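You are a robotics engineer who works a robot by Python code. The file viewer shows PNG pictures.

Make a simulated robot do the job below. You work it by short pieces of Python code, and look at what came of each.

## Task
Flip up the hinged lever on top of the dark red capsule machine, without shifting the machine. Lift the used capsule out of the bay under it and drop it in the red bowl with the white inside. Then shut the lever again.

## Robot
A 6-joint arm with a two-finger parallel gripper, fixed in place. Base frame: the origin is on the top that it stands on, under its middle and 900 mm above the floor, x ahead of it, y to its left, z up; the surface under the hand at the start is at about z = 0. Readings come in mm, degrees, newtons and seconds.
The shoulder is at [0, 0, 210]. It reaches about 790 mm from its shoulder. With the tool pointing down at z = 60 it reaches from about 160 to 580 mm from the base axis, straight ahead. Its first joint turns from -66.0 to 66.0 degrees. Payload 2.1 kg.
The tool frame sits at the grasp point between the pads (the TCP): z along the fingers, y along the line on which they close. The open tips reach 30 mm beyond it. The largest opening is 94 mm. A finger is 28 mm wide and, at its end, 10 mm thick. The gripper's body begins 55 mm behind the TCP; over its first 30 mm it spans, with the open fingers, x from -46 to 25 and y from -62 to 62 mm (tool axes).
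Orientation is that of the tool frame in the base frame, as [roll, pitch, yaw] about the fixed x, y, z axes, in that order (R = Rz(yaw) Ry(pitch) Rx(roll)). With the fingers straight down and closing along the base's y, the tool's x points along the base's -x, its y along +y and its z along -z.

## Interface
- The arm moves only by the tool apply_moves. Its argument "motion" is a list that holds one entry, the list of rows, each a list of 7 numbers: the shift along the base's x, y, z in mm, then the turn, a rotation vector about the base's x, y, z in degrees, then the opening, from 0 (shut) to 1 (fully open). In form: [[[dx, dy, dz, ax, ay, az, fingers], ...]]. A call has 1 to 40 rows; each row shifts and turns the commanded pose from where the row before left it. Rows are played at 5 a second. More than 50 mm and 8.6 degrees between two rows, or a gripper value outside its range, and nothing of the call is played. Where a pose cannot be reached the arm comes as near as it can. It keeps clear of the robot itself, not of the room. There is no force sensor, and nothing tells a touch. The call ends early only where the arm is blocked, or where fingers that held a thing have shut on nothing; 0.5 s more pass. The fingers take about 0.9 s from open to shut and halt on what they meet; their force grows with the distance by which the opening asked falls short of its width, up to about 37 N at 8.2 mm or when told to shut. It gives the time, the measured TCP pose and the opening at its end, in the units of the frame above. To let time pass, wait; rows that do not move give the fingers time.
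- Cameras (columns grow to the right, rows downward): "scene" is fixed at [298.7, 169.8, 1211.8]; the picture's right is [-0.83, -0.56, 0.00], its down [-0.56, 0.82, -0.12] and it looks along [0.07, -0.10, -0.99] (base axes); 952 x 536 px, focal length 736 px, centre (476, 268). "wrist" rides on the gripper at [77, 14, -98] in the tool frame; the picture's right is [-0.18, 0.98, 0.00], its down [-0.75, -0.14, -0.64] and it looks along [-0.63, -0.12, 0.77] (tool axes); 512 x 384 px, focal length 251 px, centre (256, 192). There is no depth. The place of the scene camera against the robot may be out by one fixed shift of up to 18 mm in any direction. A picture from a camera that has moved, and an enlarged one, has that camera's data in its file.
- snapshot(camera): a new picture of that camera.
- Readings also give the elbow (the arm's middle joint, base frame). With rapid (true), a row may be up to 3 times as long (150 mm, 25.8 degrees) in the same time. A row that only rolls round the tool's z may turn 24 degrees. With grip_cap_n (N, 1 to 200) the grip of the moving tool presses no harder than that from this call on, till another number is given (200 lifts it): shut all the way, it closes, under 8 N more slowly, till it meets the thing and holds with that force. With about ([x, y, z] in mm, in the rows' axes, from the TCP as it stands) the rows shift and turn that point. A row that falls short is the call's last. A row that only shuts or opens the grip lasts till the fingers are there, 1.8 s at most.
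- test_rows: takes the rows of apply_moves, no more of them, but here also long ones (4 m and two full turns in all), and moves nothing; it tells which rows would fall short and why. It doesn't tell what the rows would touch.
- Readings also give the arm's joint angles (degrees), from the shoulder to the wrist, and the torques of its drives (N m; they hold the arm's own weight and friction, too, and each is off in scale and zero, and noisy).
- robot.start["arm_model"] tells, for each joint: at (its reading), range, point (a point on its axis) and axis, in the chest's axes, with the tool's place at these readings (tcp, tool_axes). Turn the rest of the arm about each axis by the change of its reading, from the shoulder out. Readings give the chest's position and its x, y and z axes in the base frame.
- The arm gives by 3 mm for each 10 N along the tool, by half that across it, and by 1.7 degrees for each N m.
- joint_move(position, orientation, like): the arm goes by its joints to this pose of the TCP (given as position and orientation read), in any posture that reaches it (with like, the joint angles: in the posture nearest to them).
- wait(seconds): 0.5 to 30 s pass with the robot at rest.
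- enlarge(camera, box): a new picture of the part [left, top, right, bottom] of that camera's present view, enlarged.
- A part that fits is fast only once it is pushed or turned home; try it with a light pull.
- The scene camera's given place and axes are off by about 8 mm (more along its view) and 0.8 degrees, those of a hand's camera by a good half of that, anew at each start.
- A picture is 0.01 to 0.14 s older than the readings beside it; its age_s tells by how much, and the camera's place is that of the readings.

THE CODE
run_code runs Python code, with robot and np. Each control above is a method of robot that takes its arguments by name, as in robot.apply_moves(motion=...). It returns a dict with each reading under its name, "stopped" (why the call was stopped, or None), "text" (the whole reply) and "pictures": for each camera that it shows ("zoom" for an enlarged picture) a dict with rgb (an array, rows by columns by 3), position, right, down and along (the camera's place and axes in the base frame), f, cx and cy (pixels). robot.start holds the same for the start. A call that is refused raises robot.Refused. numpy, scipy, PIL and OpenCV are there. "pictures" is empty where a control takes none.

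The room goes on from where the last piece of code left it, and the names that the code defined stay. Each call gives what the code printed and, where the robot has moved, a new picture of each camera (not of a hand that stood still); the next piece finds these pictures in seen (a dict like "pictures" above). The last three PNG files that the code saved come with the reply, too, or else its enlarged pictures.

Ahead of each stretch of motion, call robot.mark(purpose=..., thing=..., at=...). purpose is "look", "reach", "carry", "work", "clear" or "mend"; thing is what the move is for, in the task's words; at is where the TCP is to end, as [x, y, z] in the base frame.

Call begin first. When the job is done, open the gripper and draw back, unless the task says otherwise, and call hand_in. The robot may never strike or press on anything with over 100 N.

Request:
begin()

```text
The code runs in /workdir/runs/start0.
time_s: 0.0
position: [432.7, -89.0, 372.6]
orientation: [180.0, -0.1, 179.9]
width: 94.3
joint angles: [11.7, 35.2, 0.0, 52.0, 0.0, 90.0, -11.7]
joint torques: [0.23, -9.92, -0.06, -5.05, -0.03, 0.0, -0.07]
elbow: [142.1, -29.9, 413.9]
chest position: [0.4, 0.2, 209.8]
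chest axes: [[1.0, 0.0, 0.0], [0.0, 1.0, 0.0], [0.0, 0.0, 1.0]]
at 0 s; pictures: scene, wrist
```

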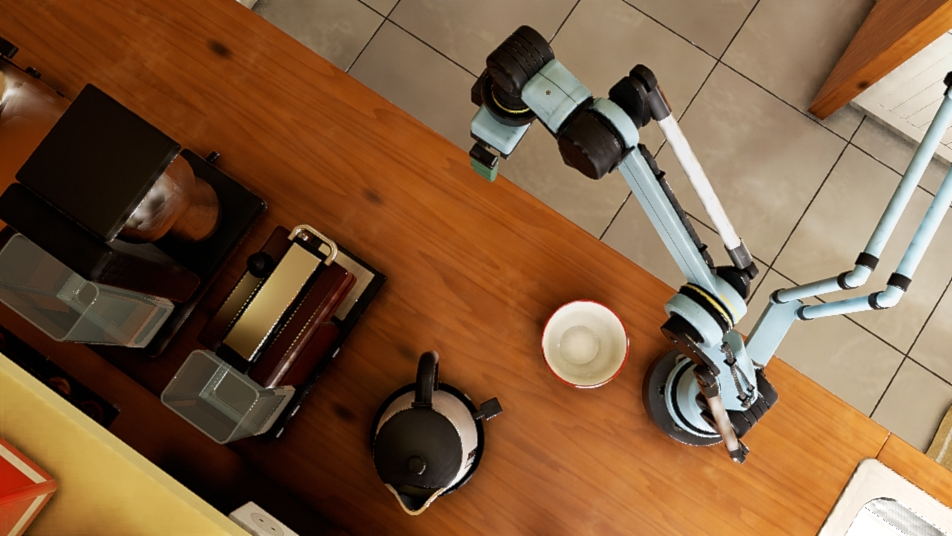

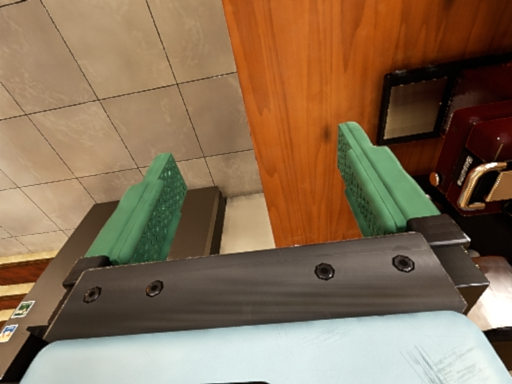

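```python
import json
print({k:(v if k not in('pictures',) else None) for k,v in robot.start.items()})
for c,p in robot.start['pictures'].items():
    print(c,{k:v for k,v in p.items() if k!='rgb'})
r=robot.enlarge(camera='scene',box=[150,200,400,450])
r2=robot.enlarge(camera='scene',box=[240,210,360,300])
r3=robot.enlarge(camera='wrist',box=[370,50,512,240])
print(r['text'])
print({k:v for k,v in r['pictures']['zoom'].items() if k!='rgb'})
```

```text
{'stopped': None, 'text': 'time_s: 0.0\nposition: [432.7, -89.0, 372.6]\norientation: [180.0, -0.1, 179.9]\nwidth: 94.3\njoint angles: [11.7, 35.2, 0.0, 52.0, 0.0, 90.0, -11.7]\njoint torques: [0.23, -9.92, -0.06, -5.05, -0.03, 0.0, -0.07]\nelbow: [142.1, -29.9, 413.9]\nchest position: [0.4, 0.2, 209.8]\nchest axes: [[1.0, 0.0, 0.0], [0.0, 1.0, 0.0], [0.0, 0.0, 1.0]]', 'time_s': 0.0, 'position': [432.7, -89.0, 372.6], 'orientation': [180.0, -0.1, 179.9], 'width': 94.3, 'joint angles': [11.7, 35.2, 0.0, 52.0, 0.0, 90.0, -11.7], 'joint torques': [0.23, -9.92, -0.06, -5.05, -0.03, 0.0, -0.07], 'elbow': [142.1, -29.9, 413.9], 'chest position': [0.4, 0.2, 209.8], 'chest axes': [[1.0, 0.0, 0.0], [0.0, 1.0, 0.0], [0.0, 0.0, 1.0]], 'pictures': None, 'arm_model': {'at': [11.69, 35.21, 0.0, 52.01, 0.0, 90.0, -11.69], 'range': [[-64.0, 64.0], [-52.0, 84.0], [0.0, 0.0], [28.0, 167.0], [-164.0, 164.0], [-115.0, 115.0], [-172.0, 172.0]], 'point': [[0.0, 0.0, -110.0], [0.0, 0.0, 0.0], [42.3, -8.8, 61.3], [141.2, -29.2, 204.3], [334.1, -69.1, 358.1], [432.0, -89.4, 358.1], [432.0, -89.4, 297.1]], 'axis': [[0.0, 0.0, -1.0], [0.0, 0.0, 0.0], [0.0, 0.0, 0.0], [0.0, 0.0, 0.0], [0.9793, -0.2026, 0.0], [0.2026, 0.9793, -0.0001], [0.0, -0.0001, -1.0]], 'slides': [False, False, False, False, False, False, False], 'tcp': [432.0, -89.4, 162.1], 'tool_axes':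 [[-1.0, 0.0, 0.0], [0.0, 1.0, -0.0001], [0.0, -0.0001, -1.0]]}}
scene {'position': array([ 298.7,  169.8, 1211.8]), 'right': array([-0.827 , -0.5623,  0.    ]), 'down': array([-0.5581,  0.8208, -0.1217]), 'along': array([ 0.0684, -0.1007, -0.9926]), 'f': 736.3, 'cx': 476.0, 'cy': 268.0, 'age_s': 0.049}
wrist {'position': array([352.9, -73.9, 470.6]), 'right': array([ 1.844e-01,  9.828e-01, -6.000e-04]), 'down': array([ 0.7544, -0.1412,  0.641 ]), 'along': array([ 0.63  , -0.1186, -0.7675]), 'f': 251.3, 'cx': 256.0, 'cy': 192.0, 'age_s': 0.038}
2.14 times; it has an f, cx and cy of its own
{'position': array([ 298.7,  169.8, 1211.8]), 'right': array([-0.827 , -0.5623,  0.    ]), 'down': array([-0.5581,  0.8208, -0.1217]), 'along': array([ 0.0684, -0.1007, -0.9926]), 'f': 1578.7, 'cx': 906.9, 'cy': 145.8, 'age_s': 0.049}
at 0 s; pictures: 002_zoom.png, 003_zoom.png, 004_zoom.png
```

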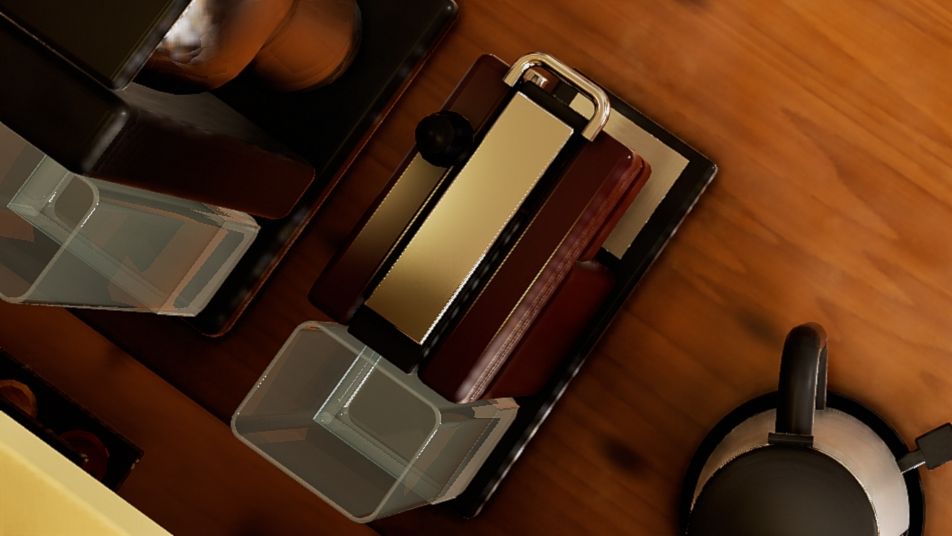

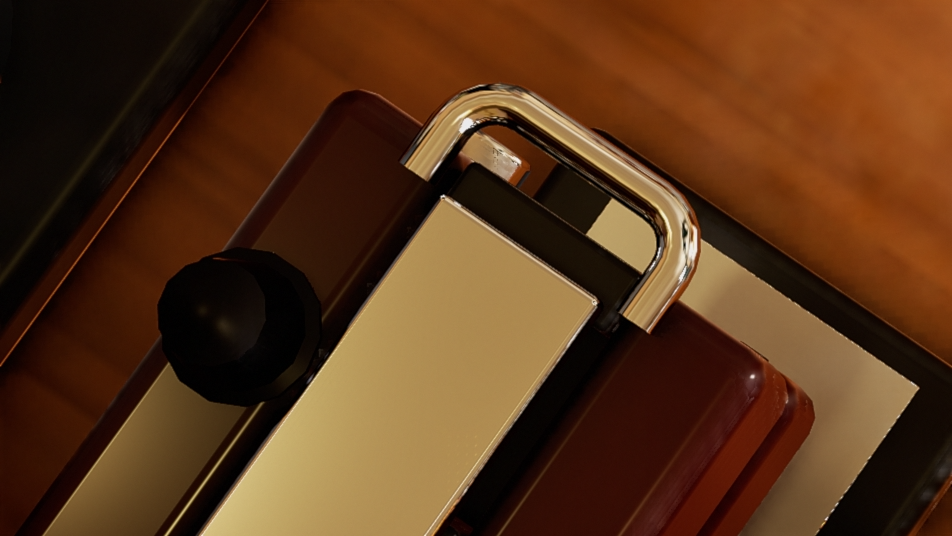

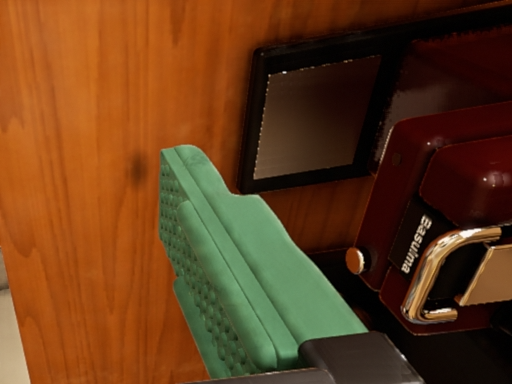

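```python
from PIL import Image, ImageDraw
import cv2
def ray(p,u,v):
    d=np.array(p['along'])+np.array(p['right'])*(u-p['cx'])/p['f']+np.array(p['down'])*(v-p['cy'])/p['f']
    return np.array(p['position'],float),d/np.linalg.norm(d)
def atz(p,u,v,z):
    o,d=ray(p,u,v); return o+d*(z-o[2])/d[2]
def tri(*obs):
    A=np.zeros((3,3));b=np.zeros(3);R=[]
    for p,u,v in obs:
        o,d=ray(p,u,v);M=np.eye(3)-np.outer(d,d);A+=M;b+=M@o;R.append((o,M))
    X=np.linalg.solve(A,b)
    return X.round(1),[round(float(np.linalg.norm(M@(X-o))),1) for o,M in R]
def proj(p,X):
    d=np.array(X,float)-p['position'];z=d@p['along']
    return np.array([p['cx']+p['f']*(d@p['right'])/z,p['cy']+p['f']*(d@p['down'])/z])
S0=robot.start['pictures']['scene'];W0=robot.start['pictures']['wrist']
Z1=r['pictures']['zoom'];Z2=r2['pictures']['zoom'];Z3=r3['pictures']['zoom']
r4=robot.enlarge(camera='wrist',box=[432,150,512,220]);Z4=r4['pictures']['zoom']
print('tray corner',tri((Z2,918,387),(Z3,270,74)))
print('knot',tri((S0,372,197),(W0,327,133)))
print('handle end near',tri((Z2,635,322),(Z3,500,233)))
print('handle end far',tri((Z2,415,171),(Z3,456,315)))
print('plate corner near',tri((Z2,597,301),(Z3,488,248)))
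print('plate corner far',tri((Z2,443,196),(Z3,461,304)))
print('bowl',atz(S0,585,344,60),atz(S0,579,345,0))
print(atz(S0,542,344,60),atz(S0,629,344,60))
```

```text
tray corner (array([5.275e+02, 1.456e+02, 2.000e-01]), [13.6, 13.6])
knot (array([606.6,  35.3, -10.6]), [13.3, 13.3])
handle end near (array([544. , 172.3, 238.7]), [12.2, 12.2])
handle end far (array([603.5, 171. , 240.9]), [12.3, 12.3])
plate corner near (array([554.8, 172.6, 236.8]), [12.9, 12.9])
plate corner far (array([595.7, 172.1, 239.3]), [12.5, 12.5])
bowl [170.78092146  56.1058504   60.        ] [171.34895755  57.06979634   0.        ]
[226.12361528  93.73486702  60.        ] [114.15118824  17.60174038  60.        ]
at 0 s; pictures: 005_zoom.png
```

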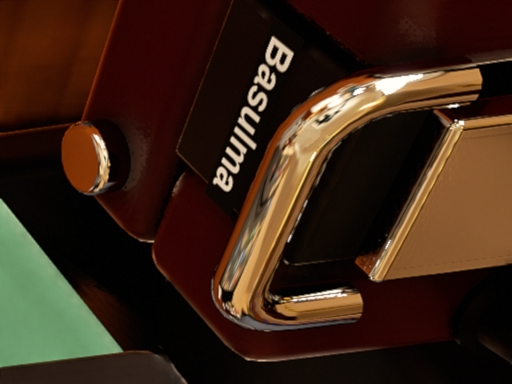

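```python
np.set_printoptions(suppress=True,precision=2)
print(proj(S0,[0,0,0]),proj(S0,[432.7,-89+47+5,372.6-30]),proj(S0,[432.7,-89,372.6+195]))
for s in(1,-1):
  for dx in(-14,14):
    print(proj(W0,[432.7+dx,-89+s*47,372.6-30]))
a=robot.enlarge(camera='scene',box=[620,330,800,470]);Z5=a['pictures']['zoom']
a=robot.enlarge(camera='scene',box=[440,100,560,190]);Z6=a['pictures']['zoom']
a=robot.enlarge(camera='scene',box=[520,290,650,400]);Z7=a['pictures']['zoom']
print(proj(Z5,[0,0,0]))
for dx in(-14,14):
  for dy in (47,57):
    print(proj(Z6,[432.7+dx,-89+dy,372.6-30]))
```

```text
[686.24 375.3 ] [480.51 153.57] [513.88  40.11]
[336.55 123.75]
[335.74 166.16]
[172.57 151.6 ]
[189.39 188.16]
[385.06 173.44]
[430.68 336.87]
[403.12 376.5 ]
[316.91 261.66]
[289.29 301.12]
at 0 s; pictures: 006_zoom.png, 007_zoom.png, 008_zoom.png
```

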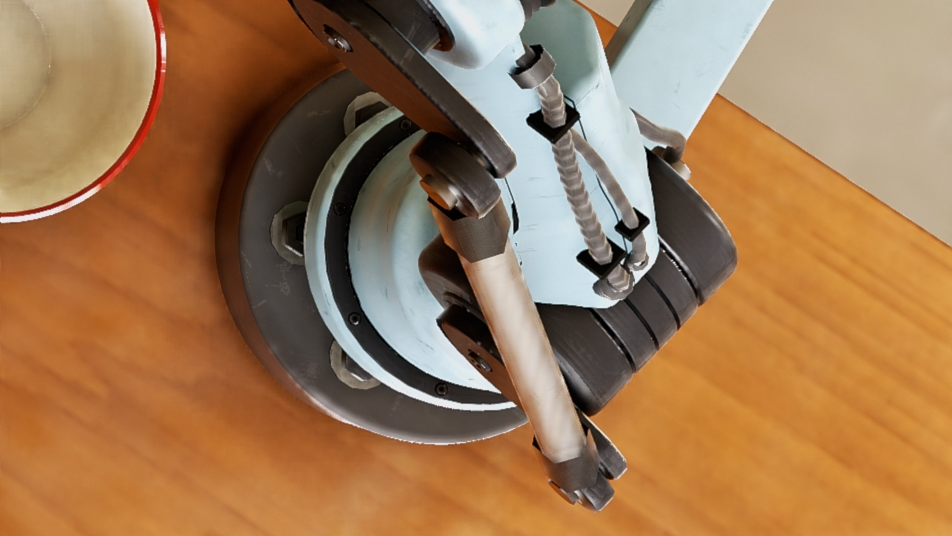

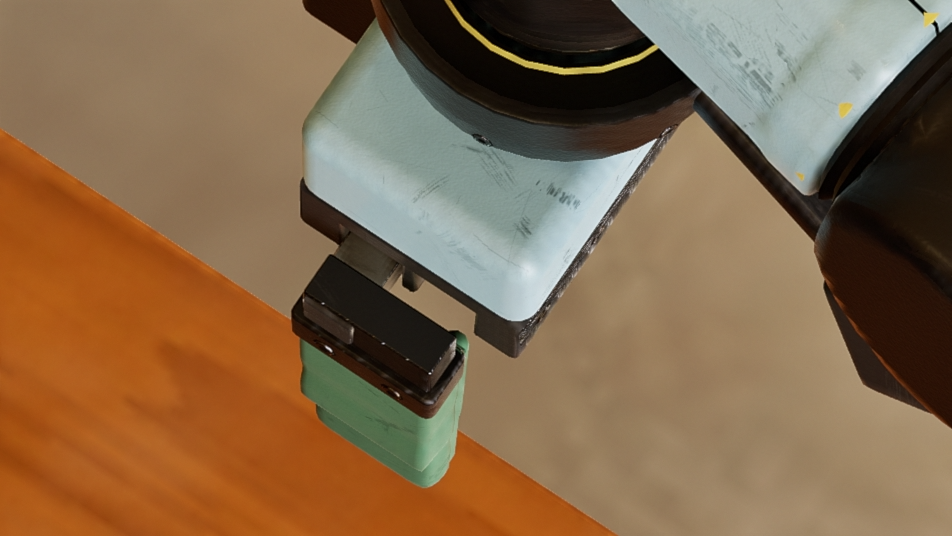

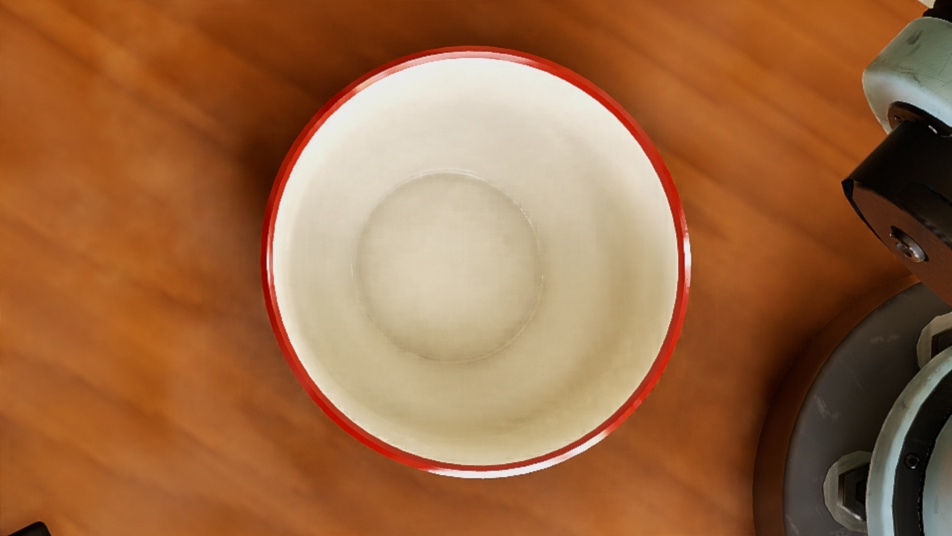

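```python
from scipy.optimize import least_squares
from scipy.spatial.transform import Rotation as Rot
def corr(p,dt,dr):
    q=dict(p);R=Rot.from_rotvec(np.radians(dr)).as_matrix()
    q['position']=np.array(p['position'])+dt
    for k in('right','down','along'):q[k]=R@np.array(p[k])
    return q
def corrw(p,dt,dr):
    B=np.array([p['right'],p['down'],p['along']]).T
    return corr(p,B@dt,B@dr)
a=robot.enlarge(camera='wrist',box=[320,105,400,165]);Z8=a['pictures']['zoom']
a=robot.enlarge(camera='wrist',box=[130,140,210,200]);Z9=a['pictures']['zoom']
a=robot.enlarge(camera='scene',box=[180,300,320,400]);Z10=a['pictures']['zoom']
for s,Z in((1,Z8),(-1,Z9)):
  for dx in(-14,14):
    for dy in (47.1,57.1):
      print(s,dx,dy,proj(Z,[432.7+dx,-89+s*dy,372.6-30]))
```

```text
1 -14 47.1 [107.1  119.79]
1 -14 57.1 [228.98  99.08]
1 14 47.1 [101.82 391.26]
1 14 57.1 [209.55 375.06]
-1 -14 47.1 [271.44  74.44]
-1 -14 57.1 [169.1   91.82]
-1 14 47.1 [379.14 308.36]
-1 14 57.1 [286.92 322.23]
at 0 s; pictures: 009_zoom.png, 010_zoom.png, 011_zoom.png
```

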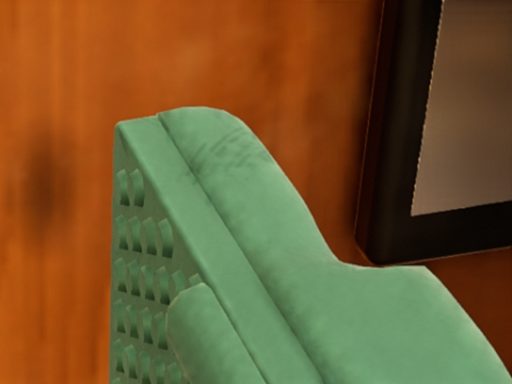

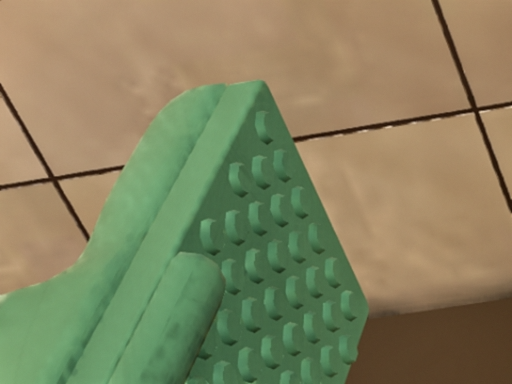

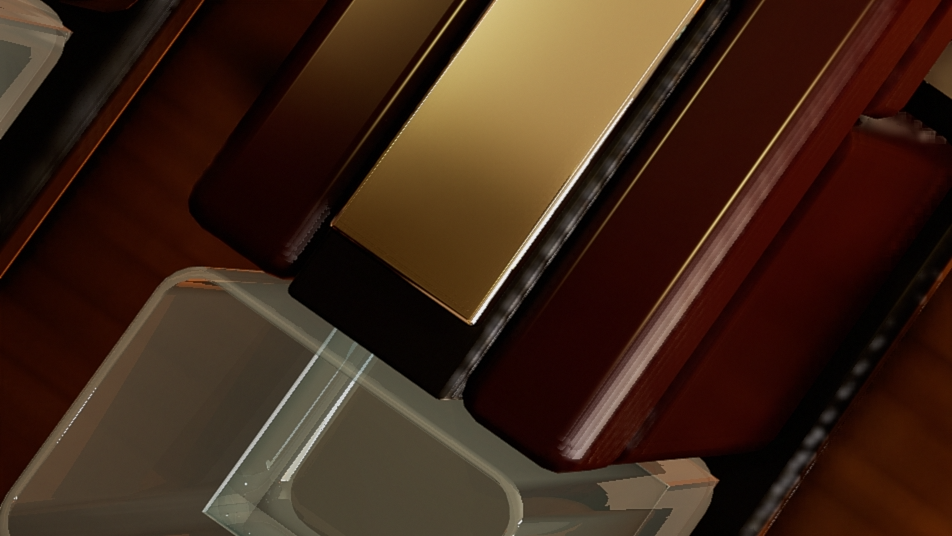

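```python
# observations: (cam type, picture, u, v)
tracks={
 'tray':[('s',Z2,918,387),('w',Z3,270,74)],
 'hnear':[('s',Z2,635,322),('w',Z4,481,84)],
 'hfar':[('s',Z2,415,171),('w',Z4,361,304)],
 'pnear':[('s',Z2,597,301),('w',Z4,454,122)],
 'pfar':[('s',Z2,443,196),('w',Z4,377,279)],
 'knot':[('s',S0,372,197),('w',Z8,45,180)],
}
known=[('s',Z5,414,243,[0,0,5],2.),('s',Z6,430,488,[418.7,-32,342.6],1.),('s',Z6,315,416,[446.7,-32,342.6],1.),
 ('w',Z8,114,122,[418.7,-41.9,342.6],1.),('w',Z9,266,79,[418.7,-136.1,342.6],1.),('w',Z9,371,312,[446.7,-136.1,342.6],1.)]
zfix={'knot':0}
def C(t,p,x):
    return corr(p,x[0:3],x[3:6]) if t=='s' else corrw(p,x[6:9],x[9:12])
def BA():
    global cal,P
    names=list(tracks)
    X0=np.concatenate([np.zeros(12)]+[tri(*[(p,u,v) for t,p,u,v in tracks[n]])[0] for n in names])
    def res(x):
        o=list(x[:3]/9)+list(x[3:6]/.5)+list(x[6:9]/2.7)+list(x[9:12]/.3)
        for i,n in enumerate(names):
            X=x[12+3*i:15+3*i]
            for t,p,u,v in tracks[n]:
                s=p['f']/(736.3 if t=='s' else 251.3)
                o+=list((proj(C(t,p,x),X)-[u,v])/s/(1.2 if n=='knot' else .5))
            if n in zfix:o.append((X[2]-zfix[n])/1.)
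        for t,p,u,v,X,sg in known:
            s=p['f']/(736.3 if t=='s' else 251.3)
            o+=list((proj(C(t,p,x),X)-[u,v])/s/sg)
        return np.array(o)
    s=least_squares(res,X0);cal=s.x[:12];P={n:s.x[12+3*i:15+3*i] for i,n in enumerate(names)}
    cov=np.linalg.inv(s.jac.T@s.jac);sd=np.sqrt(np.diag(cov))
    print('cal',cal,'cost',s.cost)
    for i,n in enumerate(names):print(n,P[n],sd[12+3*i:15+3*i],[ (np.linalg.norm(proj(C(t,p,cal),P[n])-[u,v])/(p['f']/(736.3 if t=='s' else 251.3))).round(1).item() for t,p,u,v in tracks[n]])
BA()
cs=lambda p:C('s',p,cal)
cw=lambda p:C('w',p,cal)
zt=P['pnear'][2]
print('plate rear',atz(cs(Z10),474,324,zt),atz(cs(Z10),331,224,zt))
print('lever rear',atz(cs(Z10),443,398,zt-2),atz(cs(Z10),288,291,zt-2))
print('lever front',atz(cs(Z2),473,162,zt-2),atz(cs(Z2),643,275,zt-2))
zh=P['hnear'][2]
print('bar',atz(cs(Z2),540,122,zh),atz(cs(Z2),655,198,zh))
print('knob',atz(cs(Z2),212,312,zh))
print('tank',[atz(cs(Z1),u,v,220) for u,v in((305,318),(447,408),(365,526),(228,428))])
print('bowl',atz(cs(Z7),476,262,65),atz(cs(Z7),448,267,5),atz(cs(Z7),261,262,65))
print('kettle',atz(cs(S0),416,465,230),atz(cs(S0),429,353,200))
print('other',[atz(cs(S0),u,v,330) for u,v in((88,84),(181,147),(108,241),(16,178))])
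```

```text
cal [ 9.05 -8.67 -4.83 -0.53 -0.59 -0.03 -0.19 -0.59  1.4  -0.03  0.1   0.03] cost 4.215747535865629
tray [532.48 131.77  20.52] [2.29 2.12 5.26] [0.2, 0.1]
hnear [549.88 160.82 245.7 ] [1.71 1.74 2.28] [0.0, 0.0]
hfar [610.06 161.04 245.3 ] [2.11 1.85 2.39] [0.4, 0.3]
pnear [560.38 161.57 243.76] [1.78 1.76 2.31] [0.2, 0.2]
pfar [602.13 161.71 245.18] [2.06 1.84 2.37] [0.1, 0.1]
knot [614.24  25.61  -0.1 ] [2.5  2.32 1.  ] [0.7, 0.9]
plate rear [559.39 319.68 243.76] [602.59 319.84 243.76]
lever rear [555.53 338.53 241.76] [602.13 339.05 241.76]
lever front [602.01 151.76 241.76] [555.6  151.15 241.76]
bar [593.77 136.08 245.7 ] [562.5  135.63 245.7 ]
knob [628.86 211.61 245.7 ]
tank [array([635.25, 351.48, 220.  ]), array([529.19, 346.27, 220.  ]), array([528.38, 431.82, 220.  ]), array([633.8 , 432.05, 220.  ])]
bowl [192.83  37.57  65.  ] [193.6   37.71   5.  ] [249.13  75.81  65.  ]
kettle [304.99 308.8  230.  ] [374.92 181.7  200.  ]
other [array([907.62, 143.91, 330.  ]), array([762.32, 143.38, 330.  ]), array([764.3 , 286.58, 330.  ]), array([906.08, 288.18, 330.  ])]
at 0 s; pictures: none, as the robot has not moved
```

```python
print('button',tri((cs(Z2),497,152),(cw(Z4),84,158)))
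for z in (225,235,240):print('top corner',atz(cs(Z2),757,377,z),atz(cs(Z2),685,303,z),atz(cs(Z2),400,112,z))
a=robot.enlarge(camera='scene',box=[350,340,510,520]);Z11=a['pictures']['zoom']
def Rof(o):return Rot.from_euler('xyz',o,degrees=True).as_matrix()
def frame(z,xh):
    z=np.array(z,float);z/=np.linalg.norm(z);x=np.array(xh,float);x=x-z*(x@z);x/=np.linalg.norm(x)
    return np.array([x,np.cross(z,x),z]).T
def dirv(az,p):
    az,p=np.radians([az,p]);return np.array([np.cos(p)*np.cos(az),np.cos(p)*np.sin(az),-np.sin(p)])
cur=dict(p=np.array([432.4,-89.2,372.2]),R=Rof([180,0,180]),g=1.0)
def rows_from(poses,start=None):
    s=start or cur;p,R=s['p'],s['R'];out=[]
    for q,Q,g in poses:
        out.append([*map(float,q-p),*map(float,np.degrees(Rot.from_matrix(Q@R.T).as_rotvec())),float(g)]);p,R=q,Q
    return out
H=np.array([580,330,236.])
def lev(th,X):
    return H+Rot.from_rotvec([-np.radians(th),0,0]).apply(np.array(X,float)-H)
def lever_pose(th,g=.32,off=0,X=(549,131,245)):
    t=np.radians(th);k=min(th/90,1)
    d=dirv(5,20-8*k);rad=np.array([0,-np.cos(t),np.sin(t)]);n=np.array([0,np.sin(t),np.cos(t)])
    return lev(th,X)+off*n,frame(d,rad),g
p0,R0,_=lever_pose(0)
pre=(p0-70*R0[:,2],R0,.32)
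t=robot.test_rows(motion=[rows_from([pre]+[lever_pose(a) for a in range(0,116,5)])])
print(t['text'])
```

```text
button (array([621.3, 145.2, 170.6]), [1.1, 1.1])
top corner [524.96 155.44 225.  ] [548.28 150.85 225.  ] [627.7  151.59 225.  ]
top corner [522.75 155.49 235.  ] [545.83 150.95 235.  ] [624.44 151.68 235.  ]
top corner [521.64 155.52 240.  ] [544.61 151.   240.  ] [622.82 151.73 240.  ]
would fall short: row 25 (row 25: the arm is stretched; short by 5.0 mm and 1.0 degrees; no clear posture reaches the last pose from here; it does with the tool turned by [7.0, -10.0, 28.0] degrees about the base axes)
at 0 s; pictures: scene, wrist, 012_zoom.png
```

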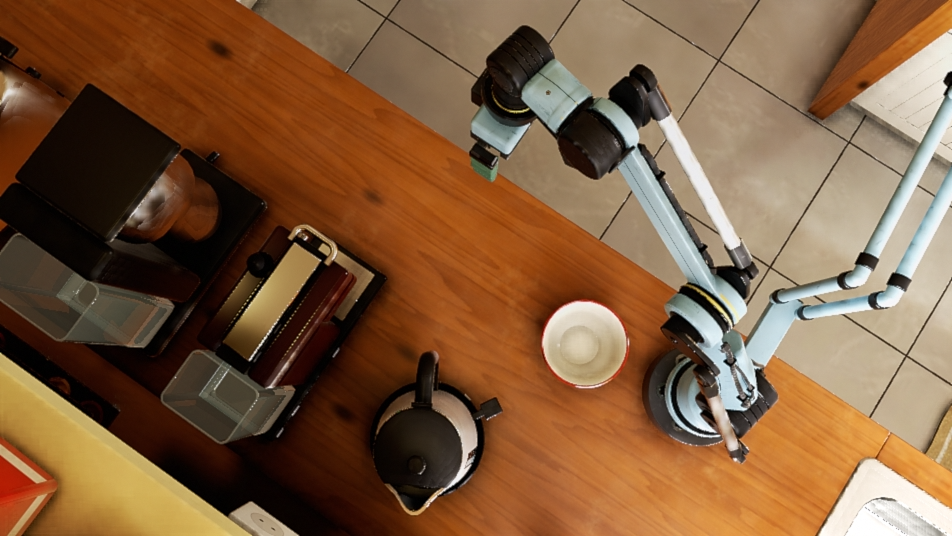

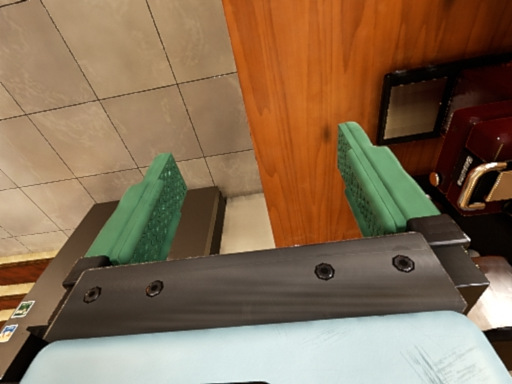

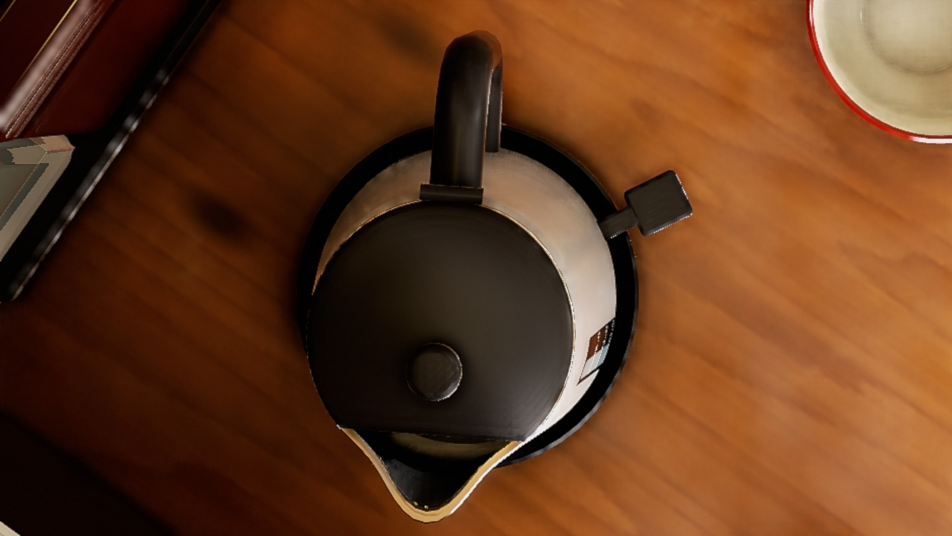

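```python
from scipy.spatial.transform import Slerp
def ease(n):
    s=np.arange(1,n+1)/n;return s*s*(3-2*s)
def line(goal,n,start=None,bulge=None):
    s=start or (cur['p'],cur['R'],cur['g'])
    sl=Slerp([0,1],Rot.from_matrix([s[1],goal[1]]))
    return [(s[0]+(goal[0]-s[0])*u+(0 if bulge is None else 4*u*(1-u)*np.array(bulge)),sl(min(u,1)).as_matrix(),s[2]+(goal[2]-s[2])*u) for u in ease(n)]
log=[]
def go(poses,**k):
    o=robot.apply_moves(motion=[rows_from(poses)],**k)
    cur.update(p=np.array(poses[-1][0]),R=poses[-1][1],g=poses[-1][2])
    e=np.array(o['position'])-cur['p'];er=np.degrees(Rot.from_matrix(Rof(o['orientation'])@cur['R'].T).as_rotvec())
    print('stopped',o['stopped'],'pos',o['position'],'err',e,er,'w',o['width']);print(' q',o['joint angles'],'tau',o['joint torques'])
    log.append(o);return o
def test(poses):print(robot.test_rows(motion=[rows_from(poses)])['text'])
path=line(pre,20,bulge=[0,0,15])
test(path)
robot.mark(purpose='reach',thing='lever of the capsule machine',at=pre[0].tolist())
o1=go(path);W1=o1['pictures']['wrist']
for n in P:print(n,proj(cw(W1),P[n]))
```

```text
every row is in reach
stopped None pos [483.7, 126.8, 268.7] err [ 0.23  1.53 -0.24] [-0.12  0.18 -0.11] w 31.7
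 q [-20.3, 0.5, 0.0, 119.4, -35.8, 25.2, -49.9] tau [0.67, -6.35, -0.36, -6.47, -0.28, -0.74, -0.12]
Traceback (most recent call last):
  File "code7", line 20, in <module>
    o1=go(path);W1=o1['pictures']['wrist']
                   ~~~~~~~~~~~~~~^^^^^^^^^
KeyError: 'wrist'
at 4 s; pictures: scene, wrist
```

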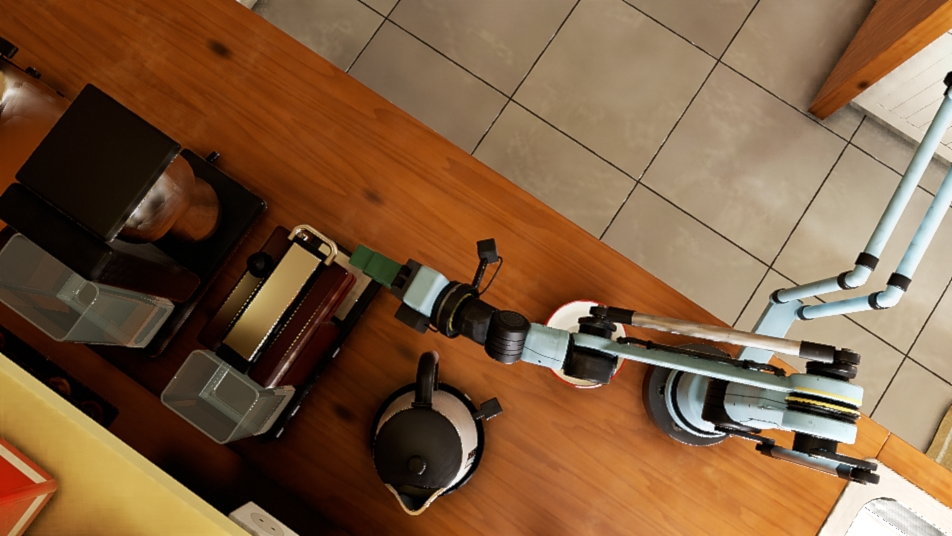

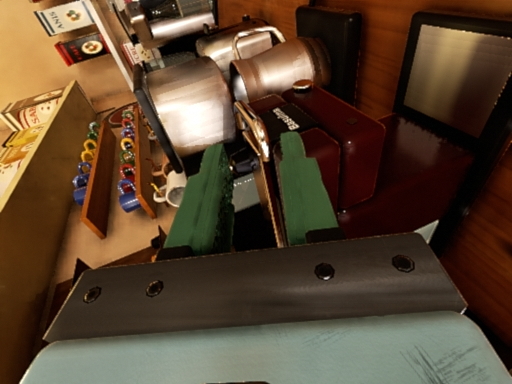

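```python
W1=seen['wrist'];S1=seen['scene']
def zoom(c,b):return robot.enlarge(camera=c,box=b)['pictures']['zoom']
Z12=zoom('wrist',[210,85,330,175]);Z13=zoom('scene',[280,210,420,300]);Z14=zoom('wrist',[280,0,512,174])
for n in P:print(n,proj(cw(Z12),P[n]),proj(cw(Z14),P[n]))
def pose_of(o):return np.array(o['position']),Rof(o['orientation'])
p,R=pose_of(o1)
for x in(14,-14):
  for y in(-25.8,15.8):print(x,y,p+R@[x,y,30],proj(cs(Z13),p+R@[x,y,30]))
```

```text
tray [1337.42 -199.26] [537.25  84.5 ]
hnear [216.82 309.52] [-42.39 347.67]
hfar [120.5  173.75] [-92.21 277.44]
pnear [206.62 281.36] [-47.66 333.11]
pfar [132.66 191.32] [-85.92 286.53]
knot [ 1244.35 -1002.77] [ 489.11 -331.12]
14 -25.8 [521.74 115.26 282.18] [533.6  196.95]
14 15.8 [507.34 115.2  243.16] [614.52 262.14]
-14 -25.8 [519.64 143.17 282.92] [465.19 308.75]
-14 15.8 [505.24 143.12 243.89] [549.08 369.89]
at 4 s; pictures: 018_zoom.png, 019_zoom.png, 020_zoom.png
```

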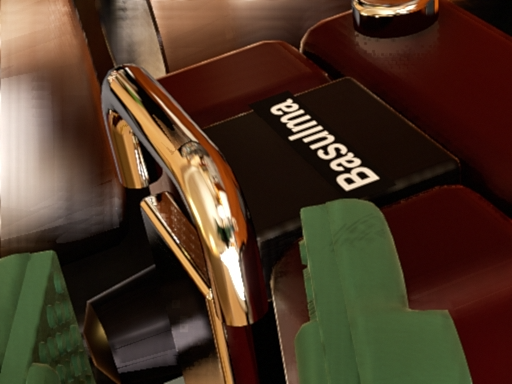

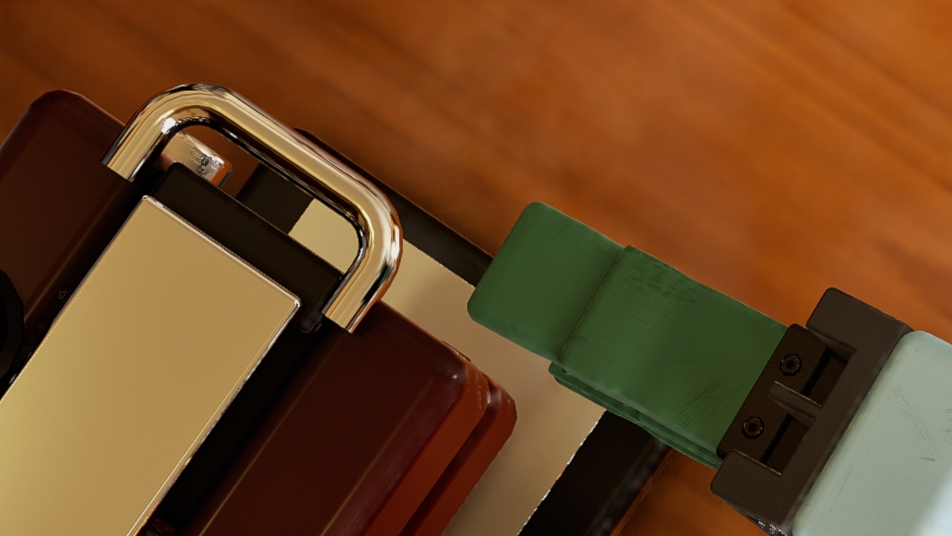

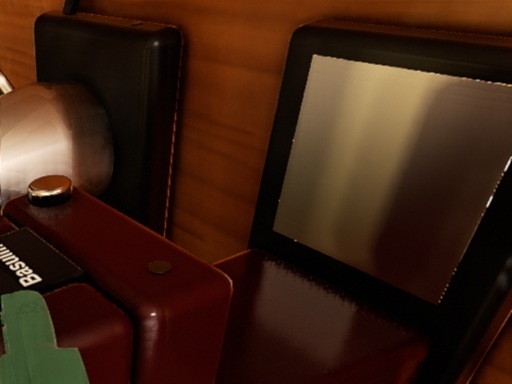

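```python
tracks['hnear'].append(('w',Z12,243,322));tracks['hfar'].append(('w',Z12,141,182))
tracks['pnear'].append(('w',Z12,208,292));tracks['pfar'].append(('w',Z12,142,203))
tracks['tray2']=[('s',Z1,620,259),('w',Z3,380,55),('w',Z14,438,304)]
tracks['tray3']=[('w',Z3,254,179),('w',Z14,313,55)]
tracks['tray4']=[('w',Z3,352,164),('w',Z14,273,230)]
tracks['button']=[('w',Z4,80,158),('w',Z14,50,185)]
tracks['led']=[('w',Z3,396,159),('w',Z14,159,266)]
tracks['B']=[('w',Z4,278,55),('w',Z12,358,179)]
tracks['a']=[('w',Z4,223,182),('w',Z12,284,107)]
tracks['blk']=[('w',Z4,177,151),('w',Z12,349,77)]
known+=[('s',Z13,533,198,(p+R@[14,-25,30]).tolist(),.5),('s',Z13,463,312,(p+R@[-14,-25,30]).tolist(),.5)]
BA()
zt=P['pnear'][2];zh=P['hnear'][2]
print('plate rear',atz(cs(Z10),474,324,zt),atz(cs(Z10),331,224,zt))
print('lever rear',atz(cs(Z10),443,398,zt-8),atz(cs(Z10),288,291,zt-8))
print('bar',atz(cs(Z2),540,122,zh),atz(cs(Z2),655,198,zh))
print('black front corner',tri((cs(Z2),473,162),(cw(Z4),284,263)))
```

```text
cal [ 11.3  -13.92  -5.53  -0.26  -0.4    0.3   -0.47  -0.04   0.82   0.37
   0.14  -0.12] cost 28.393923953422657
tray [530.81 133.63  16.4 ] [1.41 1.37 3.42] [0.3, 0.2]
hnear [549.   163.19 242.1 ] [0.67 0.62 0.53] [1.4, 1.0, 1.0]
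hfar [609.6  162.9  241.86] [0.84 0.67 0.61] [0.9, 0.8, 0.6]
pnear [558.63 161.73 243.95] [0.69 0.62 0.54] [0.5, 0.7, 0.5]
pfar [600.78 162.79 243.88] [0.81 0.65 0.59] [0.1, 0.2, 0.2]
knot [611.87  27.24  -0.22] [1.94 1.78 0.99] [1.3, 1.8]
tray2 [531.41 223.1   15.83] [1.19 1.62 2.43] [0.5, 0.3, 0.2]
tray3 [628.   130.97  21.88] [3.63 1.77 4.32] [0.2, 0.1]
tray4 [631.73 223.74  16.69] [4.75 4.15 5.82] [0.4, 0.3]
button [620.41 145.39 168.9 ] [2.21 1.32 1.49] [0.6, 0.4]
led [538.66 149.36 170.85] [1.78 1.56 1.73] [0.1, 0.1]
B [562.04 151.32 209.35] [1.53 1.2  1.03] [0.4, 0.3]
a [598.89 151.47 208.43] [1.74 1.18 1.03] [0.2, 0.2]
blk [602.97 152.19 190.61] [1.92 1.28 1.24] [0.1, 0.1]
plate rear [557.29 320.25 243.95] [600.41 320.64 243.95]
lever rear [554.86 340.24 235.95] [601.66 340.99 235.95]
bar [593.51 136.97 242.1 ] [562.21 136.34 242.1 ]
black front corner (array([604. , 152.4, 231.8]), [0.5, 0.5])
at 4 s; pictures: none, as the robot has not moved
```

```python
goal=(np.array([549,128.5,247.]),R0,.32)
robot.mark(purpose='reach',thing='lever of the capsule machine',at=goal[0].tolist())
o2=go(line(goal,8))
Z15=zoom('wrist',[170,100,330,220]);Z16=zoom('scene',[260,200,400,290])
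```

```text
stopped None pos [550.0, 128.7, 247.4] err [1.  0.2 0.4] [-0.12  0.18 -0.11] w 31.7
 q [-17.3, 16.8, 0.0, 122.3, -30.3, 23.6, -55.9] tau [-0.04, -8.58, -0.2, -6.29, -0.41, -0.66, -0.03]
at 6 s; pictures: scene, wrist, 022_zoom.png, 023_zoom.png
```

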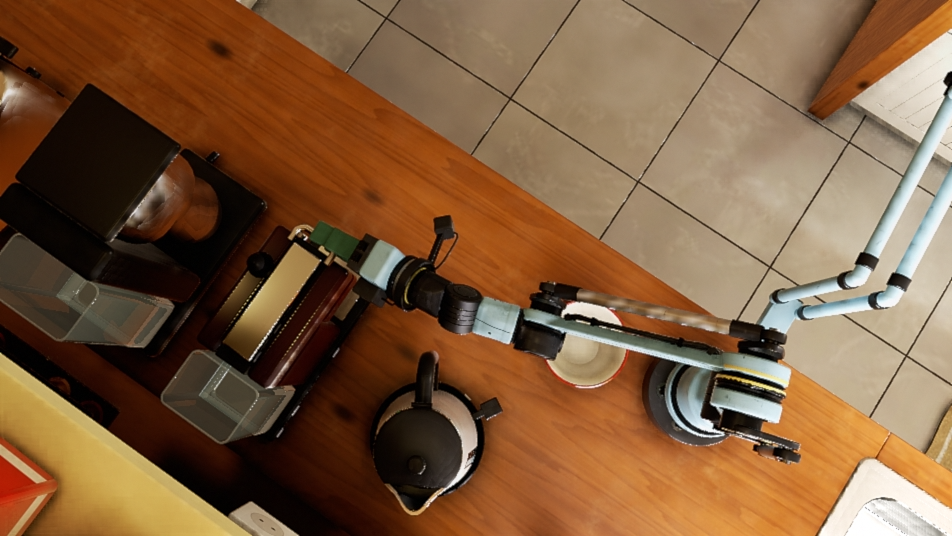

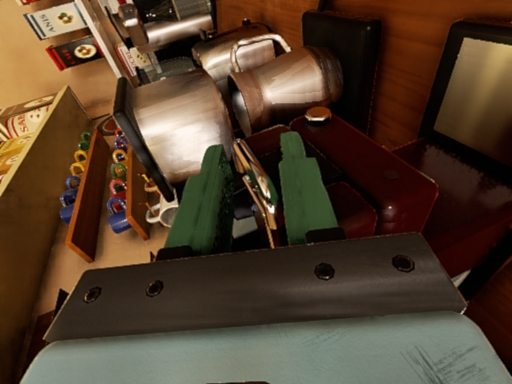

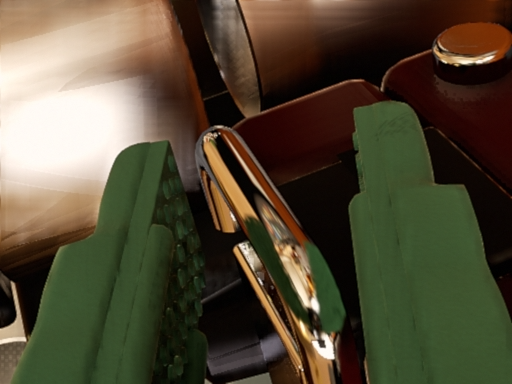

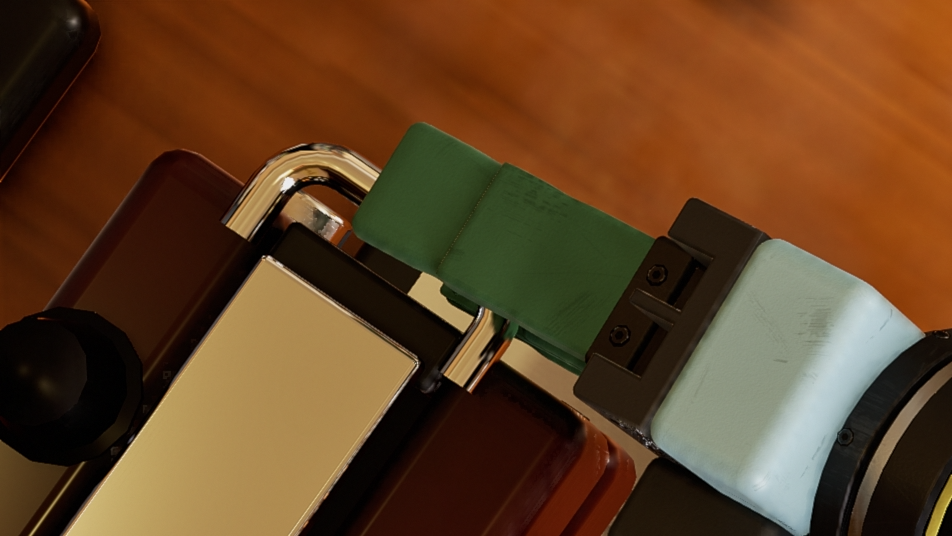

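```python
H=np.array([580,320,238.])
def sm(x):x=min(max(x,0),1);return x*x*(3-2*x)
def LP(th,g=.32,off=0):
    return lever_pose(th,g,off,X=(549,128.5+5*sm((th-10)/20),247))
path=[LP(40*u) for u in ease(16)]
robot.mark(purpose='work',thing='lever of the capsule machine',at=path[-1][0].tolist())
o3=go(path)
Z17=zoom('wrist',[170,120,350,255]);Z18=zoom('scene',[180,215,400,375])
```

```text
stopped None pos [547.9, 182.8, 363.8] err [-1.1  -0.12 -0.97] [ 0.18 -0.07 -0.21] w 31.5
 q [-24.6, 11.5, 0.0, 98.2, -49.1, 25.5, -75.9] tau [-0.58, -8.24, -0.31, -7.26, -0.52, -0.69, 0.01]
at 10 s; pictures: scene, wrist, 026_zoom.png, 027_zoom.png
```

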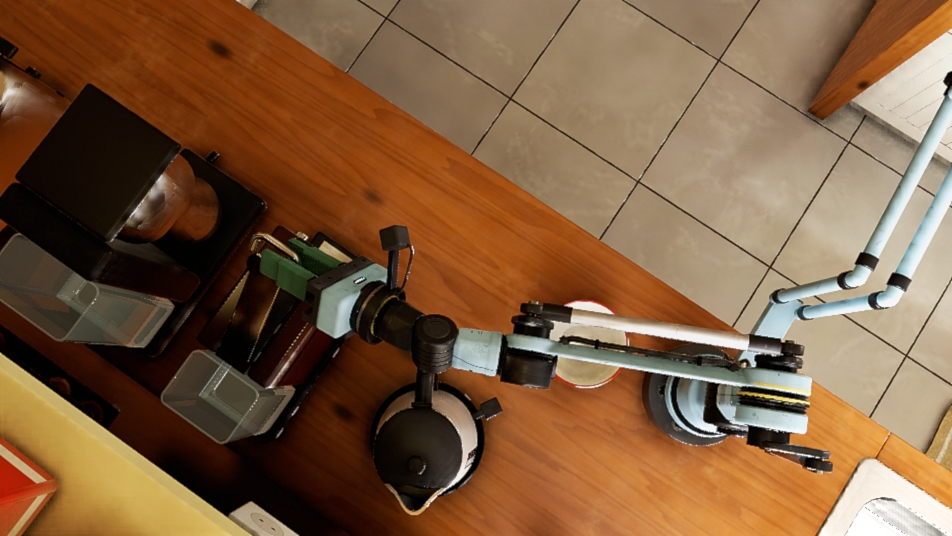

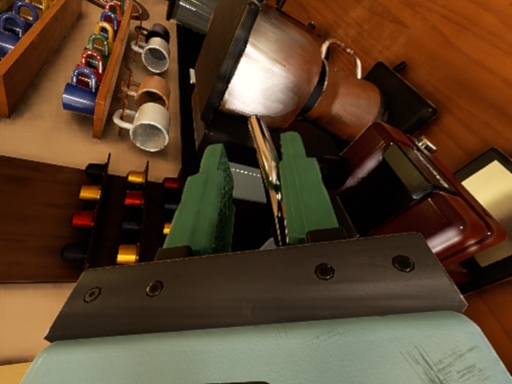

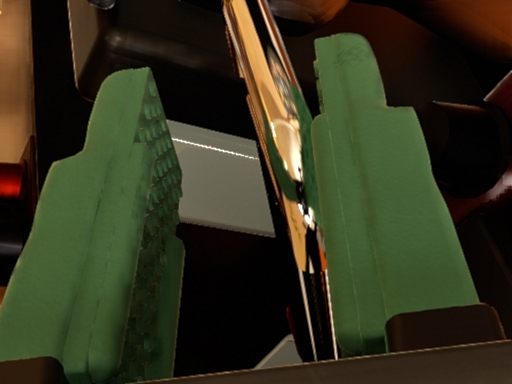

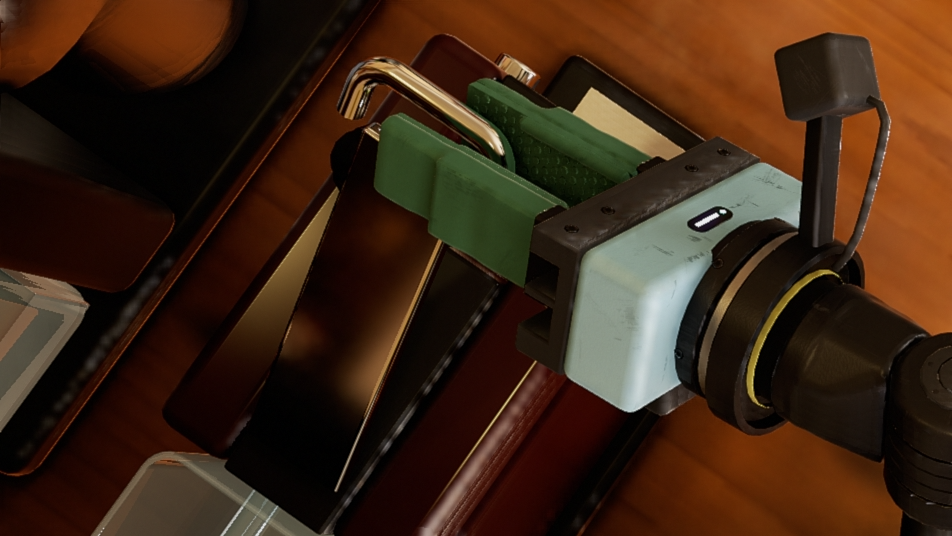

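```python
def atx(p,u,v,x):
    o,d=ray(p,u,v); return o+d*(x-o[0])/d[0]
A0=[atz(cs(Z2),415,171,242),atz(cs(Z2),443,196,244),atz(cs(Z10),474,324,244)]
A1=[atx(cs(Z18),351,115,A0[0][0]),atx(cs(Z18),365,128,A0[1][0]),atx(cs(Z18),336,491,A0[2][0])]
print(A0,A1,sep='\n')
def fit(A0,A1):
    def f(x):
        h=np.array([0,x[0],x[1]]);R=Rot.from_rotvec([-np.radians(x[2]),0,0])
        return np.concatenate([(h+R.apply(a-h)-b)[1:] for a,b in zip(A0,A1)])
    s=least_squares(f,[320,238,40]);return s.x,s.fun
print(fit(A0,A1))
def bright(p,name,g=.5):
    Image.fromarray((255*(p['rgb']/255.)**g).astype('uint8')).save(name)
Z19=zoom('wrist',[320,110,512,254]);bright(Z19,'b1.png')
Z20=zoom('scene',[200,300,300,375]);bright(Z20,'b2.png')
```

```text
[array([609.99, 161.73, 242.  ]), array([600.88, 162.73, 244.  ]), array([557.28, 320.25, 244.  ])]
[array([609.99, 196.7 , 335.22]), array([600.88, 197.32, 341.65]), array([557.28, 321.99, 246.54])]
(array([324.06, 239.71,  36.67]), array([-1.47,  3.27, -0.1 , -2.16,  1.58, -1.11]))
at 10 s; pictures: b1.png, b2.png
```

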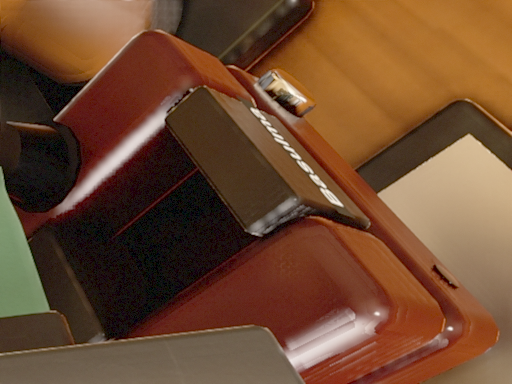

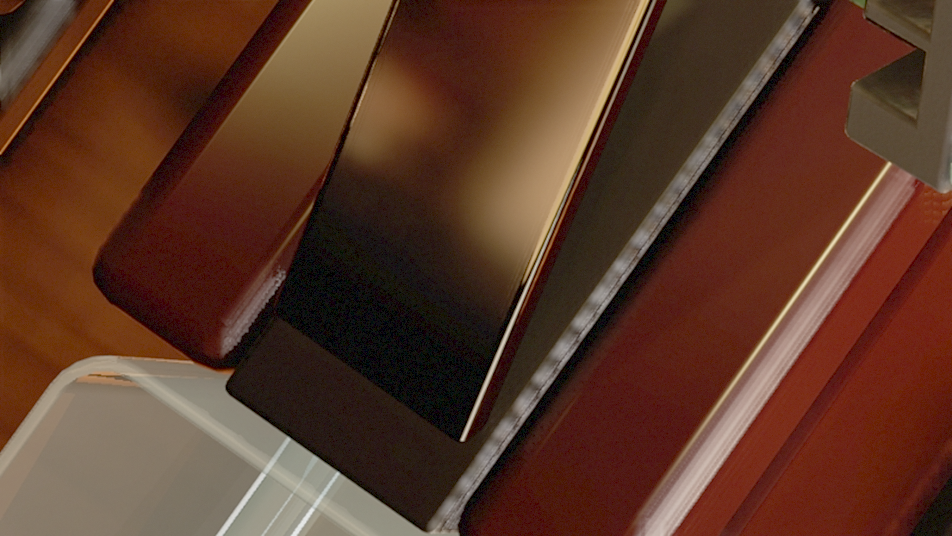

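```python
path=[LP(40+28*u) for u in ease(10)]
robot.mark(purpose='work',thing='lever of the capsule machine',at=path[-1][0].tolist())
o4=go(path)
Z21=zoom('wrist',[170,100,350,235]);Z22=zoom('scene',[180,215,400,375]);bright(Z22,'b1.png',.6);bright(Z21,'b2.png',.8)
```

```text
stopped None pos [549.0, 258.0, 414.5] err [ 0.   -0.48  0.21] [-0.18  0.16 -0.03] w 31.5
 q [-34.0, 19.7, 0.0, 86.1, -62.5, 31.9, -91.3] tau [0.15, -9.59, -0.22, -6.92, -0.64, -0.53, -0.08]
at 12 s; pictures: scene, wrist, b1.png, b2.png
```

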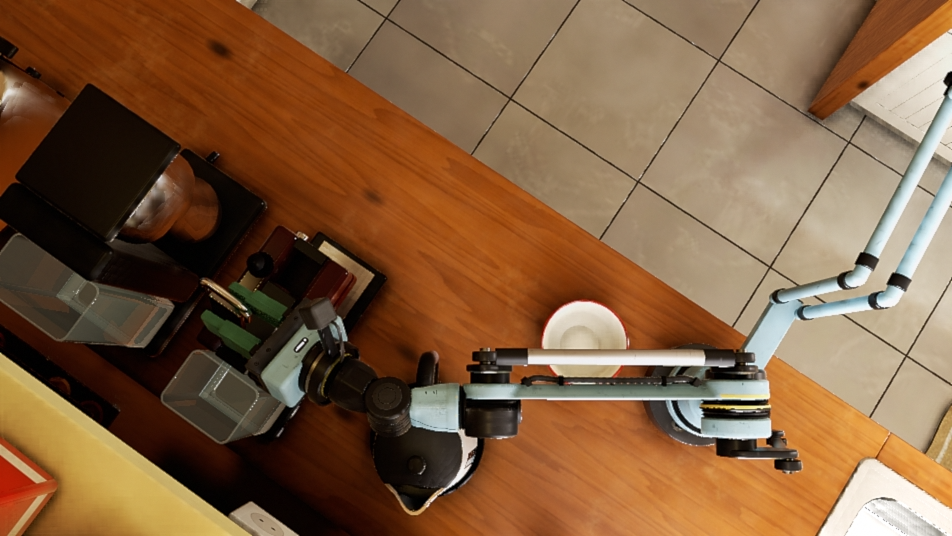

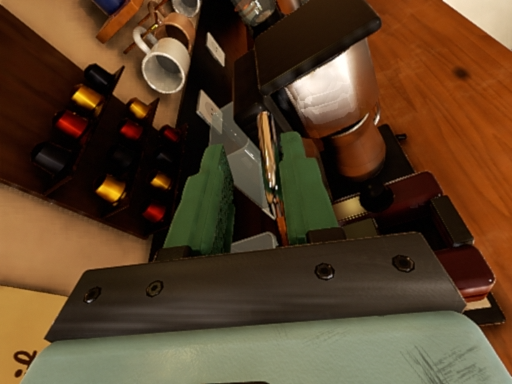

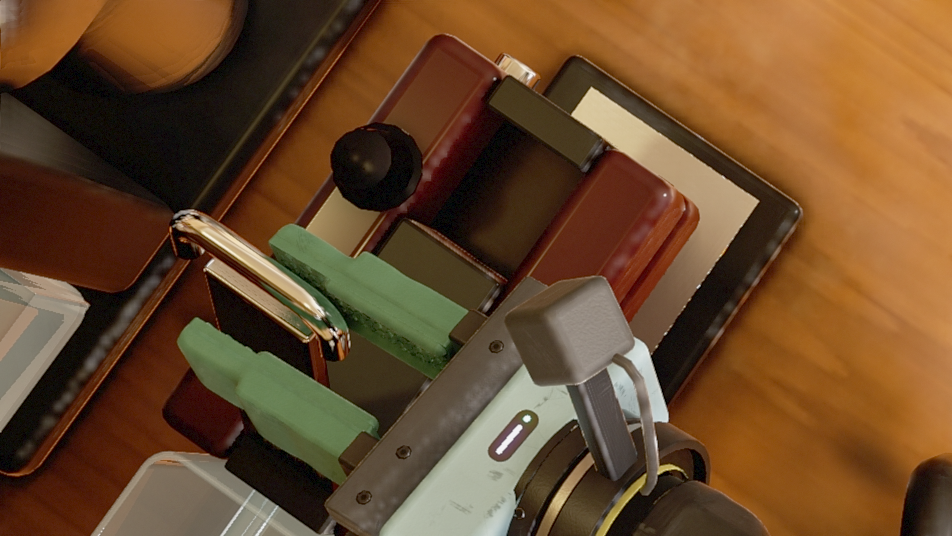

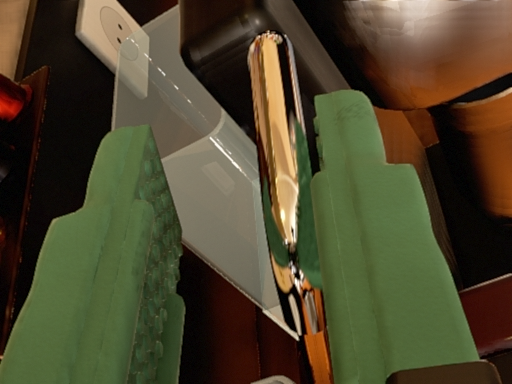

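```python
def avg(c,b,n=6):
    ps=[zoom(c,b) for i in range(n)];q=dict(ps[0]);q['rgb']=np.mean([p['rgb'].astype(float) for p in ps],0);return q
Z23=avg('scene',[262,238,342,298]);bright(Z23,'b1.png',.45)
Z24=avg('wrist',[330,160,490,280]);bright(Z24,'b2.png',.45)
```

```text
at 12 s; pictures: b1.png, b2.png
```

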